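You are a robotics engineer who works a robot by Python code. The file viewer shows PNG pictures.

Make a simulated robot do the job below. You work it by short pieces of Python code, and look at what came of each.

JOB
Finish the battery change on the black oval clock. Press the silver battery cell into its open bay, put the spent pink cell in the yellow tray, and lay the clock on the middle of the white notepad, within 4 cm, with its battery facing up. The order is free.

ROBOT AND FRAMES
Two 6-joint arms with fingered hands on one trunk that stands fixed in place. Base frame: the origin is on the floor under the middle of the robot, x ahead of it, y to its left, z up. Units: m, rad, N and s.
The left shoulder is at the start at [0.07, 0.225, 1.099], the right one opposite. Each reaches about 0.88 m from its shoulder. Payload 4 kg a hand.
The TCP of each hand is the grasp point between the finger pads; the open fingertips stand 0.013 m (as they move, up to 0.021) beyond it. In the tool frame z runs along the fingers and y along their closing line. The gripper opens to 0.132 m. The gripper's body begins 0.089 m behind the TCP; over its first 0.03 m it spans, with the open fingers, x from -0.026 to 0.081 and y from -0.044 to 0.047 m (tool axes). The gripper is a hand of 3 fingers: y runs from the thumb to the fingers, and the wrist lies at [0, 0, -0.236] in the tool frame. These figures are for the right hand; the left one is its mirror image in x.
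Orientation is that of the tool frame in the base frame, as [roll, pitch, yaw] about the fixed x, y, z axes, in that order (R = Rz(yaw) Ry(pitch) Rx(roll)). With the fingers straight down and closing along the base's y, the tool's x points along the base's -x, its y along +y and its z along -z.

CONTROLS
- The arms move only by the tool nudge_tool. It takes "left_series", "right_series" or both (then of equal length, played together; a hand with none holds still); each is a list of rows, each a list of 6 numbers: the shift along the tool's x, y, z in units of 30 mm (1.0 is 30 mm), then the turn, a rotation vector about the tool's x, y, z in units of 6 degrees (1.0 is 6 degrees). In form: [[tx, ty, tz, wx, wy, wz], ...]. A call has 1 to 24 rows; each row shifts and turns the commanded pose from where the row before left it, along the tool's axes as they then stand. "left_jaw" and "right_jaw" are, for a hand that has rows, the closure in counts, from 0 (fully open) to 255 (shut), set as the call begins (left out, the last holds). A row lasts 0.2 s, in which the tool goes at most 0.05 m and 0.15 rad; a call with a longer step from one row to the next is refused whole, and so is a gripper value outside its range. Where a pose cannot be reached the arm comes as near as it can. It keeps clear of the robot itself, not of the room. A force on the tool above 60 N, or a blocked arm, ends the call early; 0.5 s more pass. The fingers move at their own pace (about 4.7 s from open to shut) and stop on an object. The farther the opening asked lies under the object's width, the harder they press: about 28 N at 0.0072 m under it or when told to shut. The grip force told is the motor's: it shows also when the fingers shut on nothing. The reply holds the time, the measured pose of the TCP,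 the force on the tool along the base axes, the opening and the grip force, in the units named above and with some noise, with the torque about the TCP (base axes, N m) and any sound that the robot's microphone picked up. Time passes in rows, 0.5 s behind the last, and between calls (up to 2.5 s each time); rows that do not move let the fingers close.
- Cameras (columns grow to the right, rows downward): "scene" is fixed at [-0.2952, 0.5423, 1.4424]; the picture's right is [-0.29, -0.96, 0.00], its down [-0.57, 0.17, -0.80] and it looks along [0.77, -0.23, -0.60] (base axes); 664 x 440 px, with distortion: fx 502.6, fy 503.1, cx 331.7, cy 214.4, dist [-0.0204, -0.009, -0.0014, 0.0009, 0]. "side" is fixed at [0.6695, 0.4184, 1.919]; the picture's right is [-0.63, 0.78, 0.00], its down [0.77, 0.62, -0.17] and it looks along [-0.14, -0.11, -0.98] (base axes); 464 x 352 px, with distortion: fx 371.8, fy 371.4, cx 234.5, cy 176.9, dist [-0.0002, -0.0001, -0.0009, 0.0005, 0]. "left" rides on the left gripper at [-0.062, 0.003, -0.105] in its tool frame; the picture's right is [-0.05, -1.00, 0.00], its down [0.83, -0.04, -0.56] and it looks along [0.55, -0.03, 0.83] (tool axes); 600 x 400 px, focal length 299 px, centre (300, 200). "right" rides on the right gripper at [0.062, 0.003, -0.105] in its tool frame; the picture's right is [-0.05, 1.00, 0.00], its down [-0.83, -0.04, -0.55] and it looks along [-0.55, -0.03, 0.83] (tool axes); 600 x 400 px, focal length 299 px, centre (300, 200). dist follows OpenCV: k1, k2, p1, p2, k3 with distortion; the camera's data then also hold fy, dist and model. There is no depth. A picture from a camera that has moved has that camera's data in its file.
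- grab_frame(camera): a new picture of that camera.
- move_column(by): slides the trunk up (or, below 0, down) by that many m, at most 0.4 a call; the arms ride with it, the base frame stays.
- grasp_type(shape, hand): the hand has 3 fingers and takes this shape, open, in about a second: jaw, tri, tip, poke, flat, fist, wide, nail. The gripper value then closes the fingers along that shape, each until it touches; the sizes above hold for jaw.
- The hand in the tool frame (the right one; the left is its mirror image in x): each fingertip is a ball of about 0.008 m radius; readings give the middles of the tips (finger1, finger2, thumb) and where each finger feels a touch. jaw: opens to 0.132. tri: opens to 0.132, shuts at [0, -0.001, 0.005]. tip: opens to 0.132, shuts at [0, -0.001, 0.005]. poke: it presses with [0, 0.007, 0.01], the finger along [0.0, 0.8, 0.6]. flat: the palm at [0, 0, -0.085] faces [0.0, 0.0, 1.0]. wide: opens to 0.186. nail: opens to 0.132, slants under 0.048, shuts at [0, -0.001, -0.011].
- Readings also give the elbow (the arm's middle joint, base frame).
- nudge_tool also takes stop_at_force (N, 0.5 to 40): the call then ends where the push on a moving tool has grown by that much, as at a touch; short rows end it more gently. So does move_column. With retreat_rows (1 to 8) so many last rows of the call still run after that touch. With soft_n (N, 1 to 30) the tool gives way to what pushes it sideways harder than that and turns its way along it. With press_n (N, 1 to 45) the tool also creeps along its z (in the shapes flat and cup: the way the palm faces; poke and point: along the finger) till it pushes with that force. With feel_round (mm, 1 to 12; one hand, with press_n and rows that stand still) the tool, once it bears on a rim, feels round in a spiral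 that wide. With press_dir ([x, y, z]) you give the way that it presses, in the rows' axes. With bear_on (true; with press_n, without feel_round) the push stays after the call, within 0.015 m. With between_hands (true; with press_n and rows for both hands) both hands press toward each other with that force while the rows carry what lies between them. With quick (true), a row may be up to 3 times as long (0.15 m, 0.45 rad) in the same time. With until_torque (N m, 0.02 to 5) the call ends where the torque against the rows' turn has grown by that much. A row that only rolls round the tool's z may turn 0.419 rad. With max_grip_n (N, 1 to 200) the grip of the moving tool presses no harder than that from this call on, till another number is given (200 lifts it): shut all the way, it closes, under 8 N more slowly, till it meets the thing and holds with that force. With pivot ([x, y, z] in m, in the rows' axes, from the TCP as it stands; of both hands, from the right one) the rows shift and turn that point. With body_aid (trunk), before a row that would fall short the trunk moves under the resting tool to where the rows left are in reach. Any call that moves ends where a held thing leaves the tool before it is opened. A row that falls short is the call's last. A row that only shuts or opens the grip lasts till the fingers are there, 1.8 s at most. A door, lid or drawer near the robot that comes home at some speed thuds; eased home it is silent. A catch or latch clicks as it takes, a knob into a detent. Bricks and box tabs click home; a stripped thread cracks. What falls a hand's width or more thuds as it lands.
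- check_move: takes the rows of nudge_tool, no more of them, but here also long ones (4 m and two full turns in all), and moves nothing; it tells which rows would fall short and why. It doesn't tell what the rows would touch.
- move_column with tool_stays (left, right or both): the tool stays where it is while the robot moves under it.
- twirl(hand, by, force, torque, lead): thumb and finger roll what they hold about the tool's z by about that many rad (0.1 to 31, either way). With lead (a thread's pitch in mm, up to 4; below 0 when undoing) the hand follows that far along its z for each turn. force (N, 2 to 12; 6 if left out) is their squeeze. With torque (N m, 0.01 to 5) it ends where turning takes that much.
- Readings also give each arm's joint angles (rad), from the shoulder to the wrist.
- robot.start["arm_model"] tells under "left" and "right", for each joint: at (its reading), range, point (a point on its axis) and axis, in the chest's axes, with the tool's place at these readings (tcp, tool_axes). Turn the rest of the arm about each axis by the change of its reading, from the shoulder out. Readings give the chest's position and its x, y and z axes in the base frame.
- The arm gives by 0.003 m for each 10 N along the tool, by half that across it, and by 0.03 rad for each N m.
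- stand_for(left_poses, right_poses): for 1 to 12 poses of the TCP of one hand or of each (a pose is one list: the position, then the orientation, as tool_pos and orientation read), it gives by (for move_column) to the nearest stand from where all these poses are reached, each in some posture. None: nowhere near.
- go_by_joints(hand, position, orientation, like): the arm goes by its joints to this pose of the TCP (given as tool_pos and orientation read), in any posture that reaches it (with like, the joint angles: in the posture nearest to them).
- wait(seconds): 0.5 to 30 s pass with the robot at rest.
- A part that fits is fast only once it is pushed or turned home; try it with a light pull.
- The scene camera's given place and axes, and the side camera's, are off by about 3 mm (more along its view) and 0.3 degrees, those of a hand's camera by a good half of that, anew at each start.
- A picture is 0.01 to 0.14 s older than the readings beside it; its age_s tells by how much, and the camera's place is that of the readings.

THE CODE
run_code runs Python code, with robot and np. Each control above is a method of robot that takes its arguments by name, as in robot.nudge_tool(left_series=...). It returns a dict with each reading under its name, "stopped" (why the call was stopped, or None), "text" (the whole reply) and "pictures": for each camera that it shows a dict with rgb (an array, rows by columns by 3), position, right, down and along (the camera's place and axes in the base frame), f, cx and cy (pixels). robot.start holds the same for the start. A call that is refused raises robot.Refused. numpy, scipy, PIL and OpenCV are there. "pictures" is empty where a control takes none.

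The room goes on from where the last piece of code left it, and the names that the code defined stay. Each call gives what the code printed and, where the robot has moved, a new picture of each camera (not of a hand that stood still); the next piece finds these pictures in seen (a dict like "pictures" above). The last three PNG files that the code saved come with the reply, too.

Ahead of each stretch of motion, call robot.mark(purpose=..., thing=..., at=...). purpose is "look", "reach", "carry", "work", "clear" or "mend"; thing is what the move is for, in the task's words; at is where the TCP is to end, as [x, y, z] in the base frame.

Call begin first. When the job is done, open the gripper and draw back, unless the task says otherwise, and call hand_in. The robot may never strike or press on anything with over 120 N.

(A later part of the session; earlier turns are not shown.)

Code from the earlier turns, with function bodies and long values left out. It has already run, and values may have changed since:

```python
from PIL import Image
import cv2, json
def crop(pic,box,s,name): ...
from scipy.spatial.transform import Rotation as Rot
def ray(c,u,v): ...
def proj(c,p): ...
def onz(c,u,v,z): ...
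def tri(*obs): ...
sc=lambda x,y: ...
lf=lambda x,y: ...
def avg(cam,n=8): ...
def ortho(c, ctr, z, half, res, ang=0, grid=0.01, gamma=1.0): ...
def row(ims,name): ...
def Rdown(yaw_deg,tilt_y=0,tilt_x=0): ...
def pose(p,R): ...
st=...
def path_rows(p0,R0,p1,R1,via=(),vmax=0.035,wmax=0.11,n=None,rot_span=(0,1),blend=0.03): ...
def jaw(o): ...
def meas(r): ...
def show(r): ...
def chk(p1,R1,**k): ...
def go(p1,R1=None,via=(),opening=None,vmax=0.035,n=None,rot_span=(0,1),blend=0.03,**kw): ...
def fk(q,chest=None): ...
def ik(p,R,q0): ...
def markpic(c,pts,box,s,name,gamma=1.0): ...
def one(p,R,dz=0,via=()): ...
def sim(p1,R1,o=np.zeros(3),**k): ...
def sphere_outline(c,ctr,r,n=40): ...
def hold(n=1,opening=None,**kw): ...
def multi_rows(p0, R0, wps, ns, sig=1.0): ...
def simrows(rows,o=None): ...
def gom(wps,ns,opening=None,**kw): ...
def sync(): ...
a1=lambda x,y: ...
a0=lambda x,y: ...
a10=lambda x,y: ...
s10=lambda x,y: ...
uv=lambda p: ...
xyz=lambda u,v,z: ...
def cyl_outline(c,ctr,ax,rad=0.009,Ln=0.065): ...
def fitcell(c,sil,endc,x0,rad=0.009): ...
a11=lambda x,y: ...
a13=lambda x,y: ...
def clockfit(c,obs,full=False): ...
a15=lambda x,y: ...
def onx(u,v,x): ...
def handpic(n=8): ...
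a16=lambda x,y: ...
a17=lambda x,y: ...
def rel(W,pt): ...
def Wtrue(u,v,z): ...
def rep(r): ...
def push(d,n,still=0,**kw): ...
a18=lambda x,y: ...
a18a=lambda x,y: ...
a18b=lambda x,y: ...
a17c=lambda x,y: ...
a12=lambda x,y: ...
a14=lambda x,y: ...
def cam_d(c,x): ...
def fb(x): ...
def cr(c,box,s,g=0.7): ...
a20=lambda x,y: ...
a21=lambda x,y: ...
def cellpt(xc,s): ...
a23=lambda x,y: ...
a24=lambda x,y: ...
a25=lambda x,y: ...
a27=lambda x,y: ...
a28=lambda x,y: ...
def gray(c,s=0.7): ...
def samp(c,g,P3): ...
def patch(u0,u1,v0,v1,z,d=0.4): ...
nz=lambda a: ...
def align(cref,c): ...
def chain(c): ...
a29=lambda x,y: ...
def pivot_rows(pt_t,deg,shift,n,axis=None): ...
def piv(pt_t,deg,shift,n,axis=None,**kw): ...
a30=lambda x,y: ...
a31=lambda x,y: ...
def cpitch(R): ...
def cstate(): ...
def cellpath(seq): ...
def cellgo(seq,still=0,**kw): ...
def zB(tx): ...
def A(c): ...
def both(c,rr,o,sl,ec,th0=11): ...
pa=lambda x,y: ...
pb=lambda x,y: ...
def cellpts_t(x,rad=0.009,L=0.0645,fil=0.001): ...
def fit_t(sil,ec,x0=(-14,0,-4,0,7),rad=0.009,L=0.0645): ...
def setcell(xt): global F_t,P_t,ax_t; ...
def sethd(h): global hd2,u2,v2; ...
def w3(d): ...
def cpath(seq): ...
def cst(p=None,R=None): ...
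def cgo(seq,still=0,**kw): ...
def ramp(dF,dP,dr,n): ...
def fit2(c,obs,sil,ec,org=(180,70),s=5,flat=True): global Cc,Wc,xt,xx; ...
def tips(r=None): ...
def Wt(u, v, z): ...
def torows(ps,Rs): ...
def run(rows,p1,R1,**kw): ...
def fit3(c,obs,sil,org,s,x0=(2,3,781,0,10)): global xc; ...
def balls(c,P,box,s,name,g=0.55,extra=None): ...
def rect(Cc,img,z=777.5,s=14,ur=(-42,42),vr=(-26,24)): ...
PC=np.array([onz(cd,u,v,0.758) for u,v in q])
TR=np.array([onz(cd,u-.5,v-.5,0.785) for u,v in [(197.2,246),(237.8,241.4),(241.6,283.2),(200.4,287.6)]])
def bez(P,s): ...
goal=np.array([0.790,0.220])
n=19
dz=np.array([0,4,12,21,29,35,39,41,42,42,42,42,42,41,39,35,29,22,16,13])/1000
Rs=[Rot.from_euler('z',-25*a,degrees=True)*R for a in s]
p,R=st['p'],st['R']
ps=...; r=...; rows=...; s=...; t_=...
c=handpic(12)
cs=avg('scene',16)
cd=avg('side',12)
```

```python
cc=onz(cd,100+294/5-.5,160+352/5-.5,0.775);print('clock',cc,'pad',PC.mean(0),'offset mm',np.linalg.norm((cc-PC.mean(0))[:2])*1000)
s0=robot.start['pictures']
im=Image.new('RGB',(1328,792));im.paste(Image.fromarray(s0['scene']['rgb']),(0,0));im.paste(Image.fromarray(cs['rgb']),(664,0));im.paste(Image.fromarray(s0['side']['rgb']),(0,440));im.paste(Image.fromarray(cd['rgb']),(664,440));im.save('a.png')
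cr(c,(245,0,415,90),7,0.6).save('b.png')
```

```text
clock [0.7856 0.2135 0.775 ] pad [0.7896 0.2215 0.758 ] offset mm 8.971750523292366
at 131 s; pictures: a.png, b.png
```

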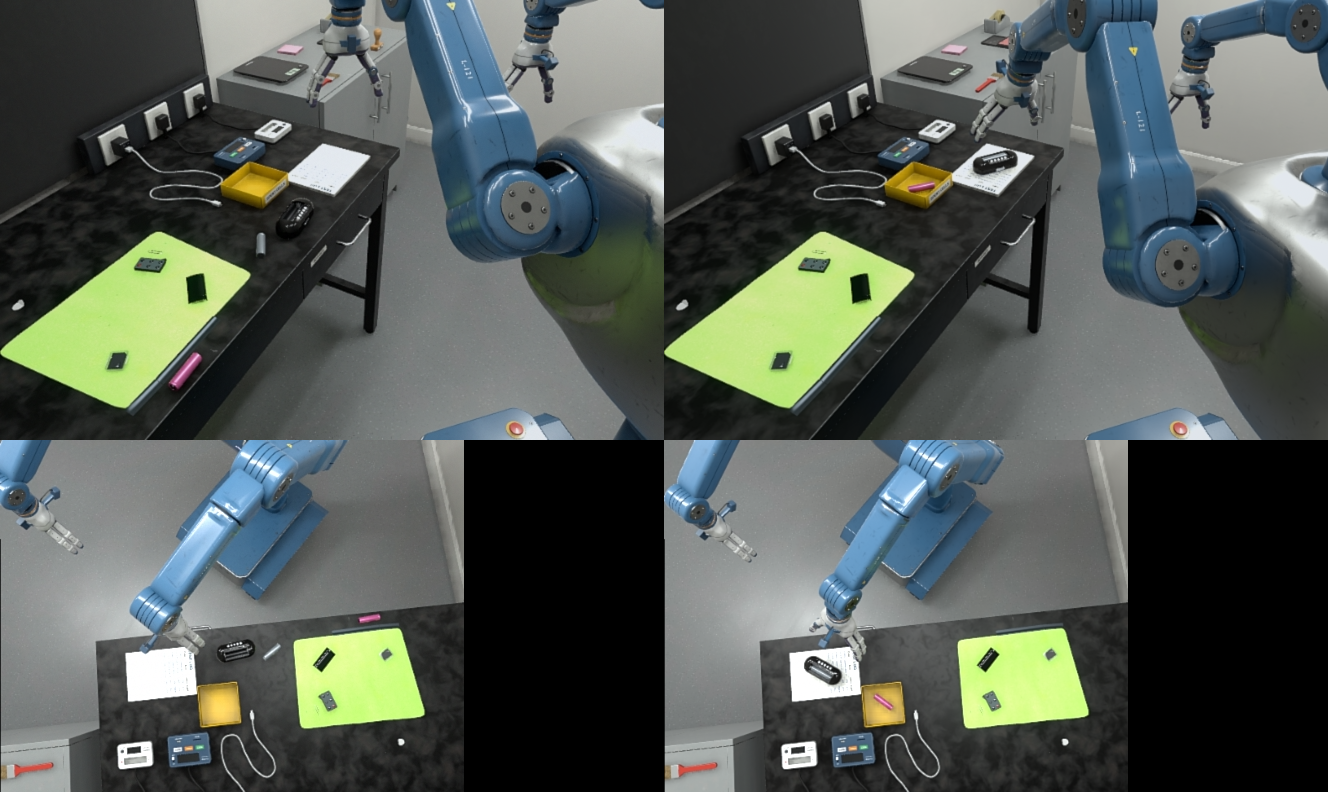

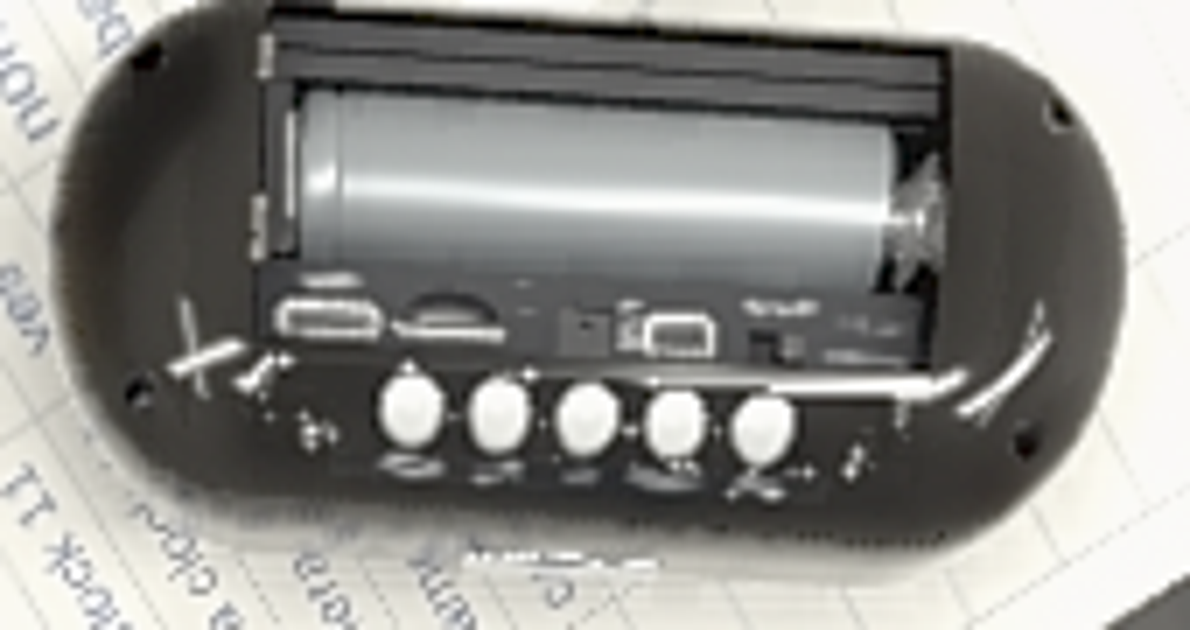

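Request:
hand_in()

```text
Handed in.
```

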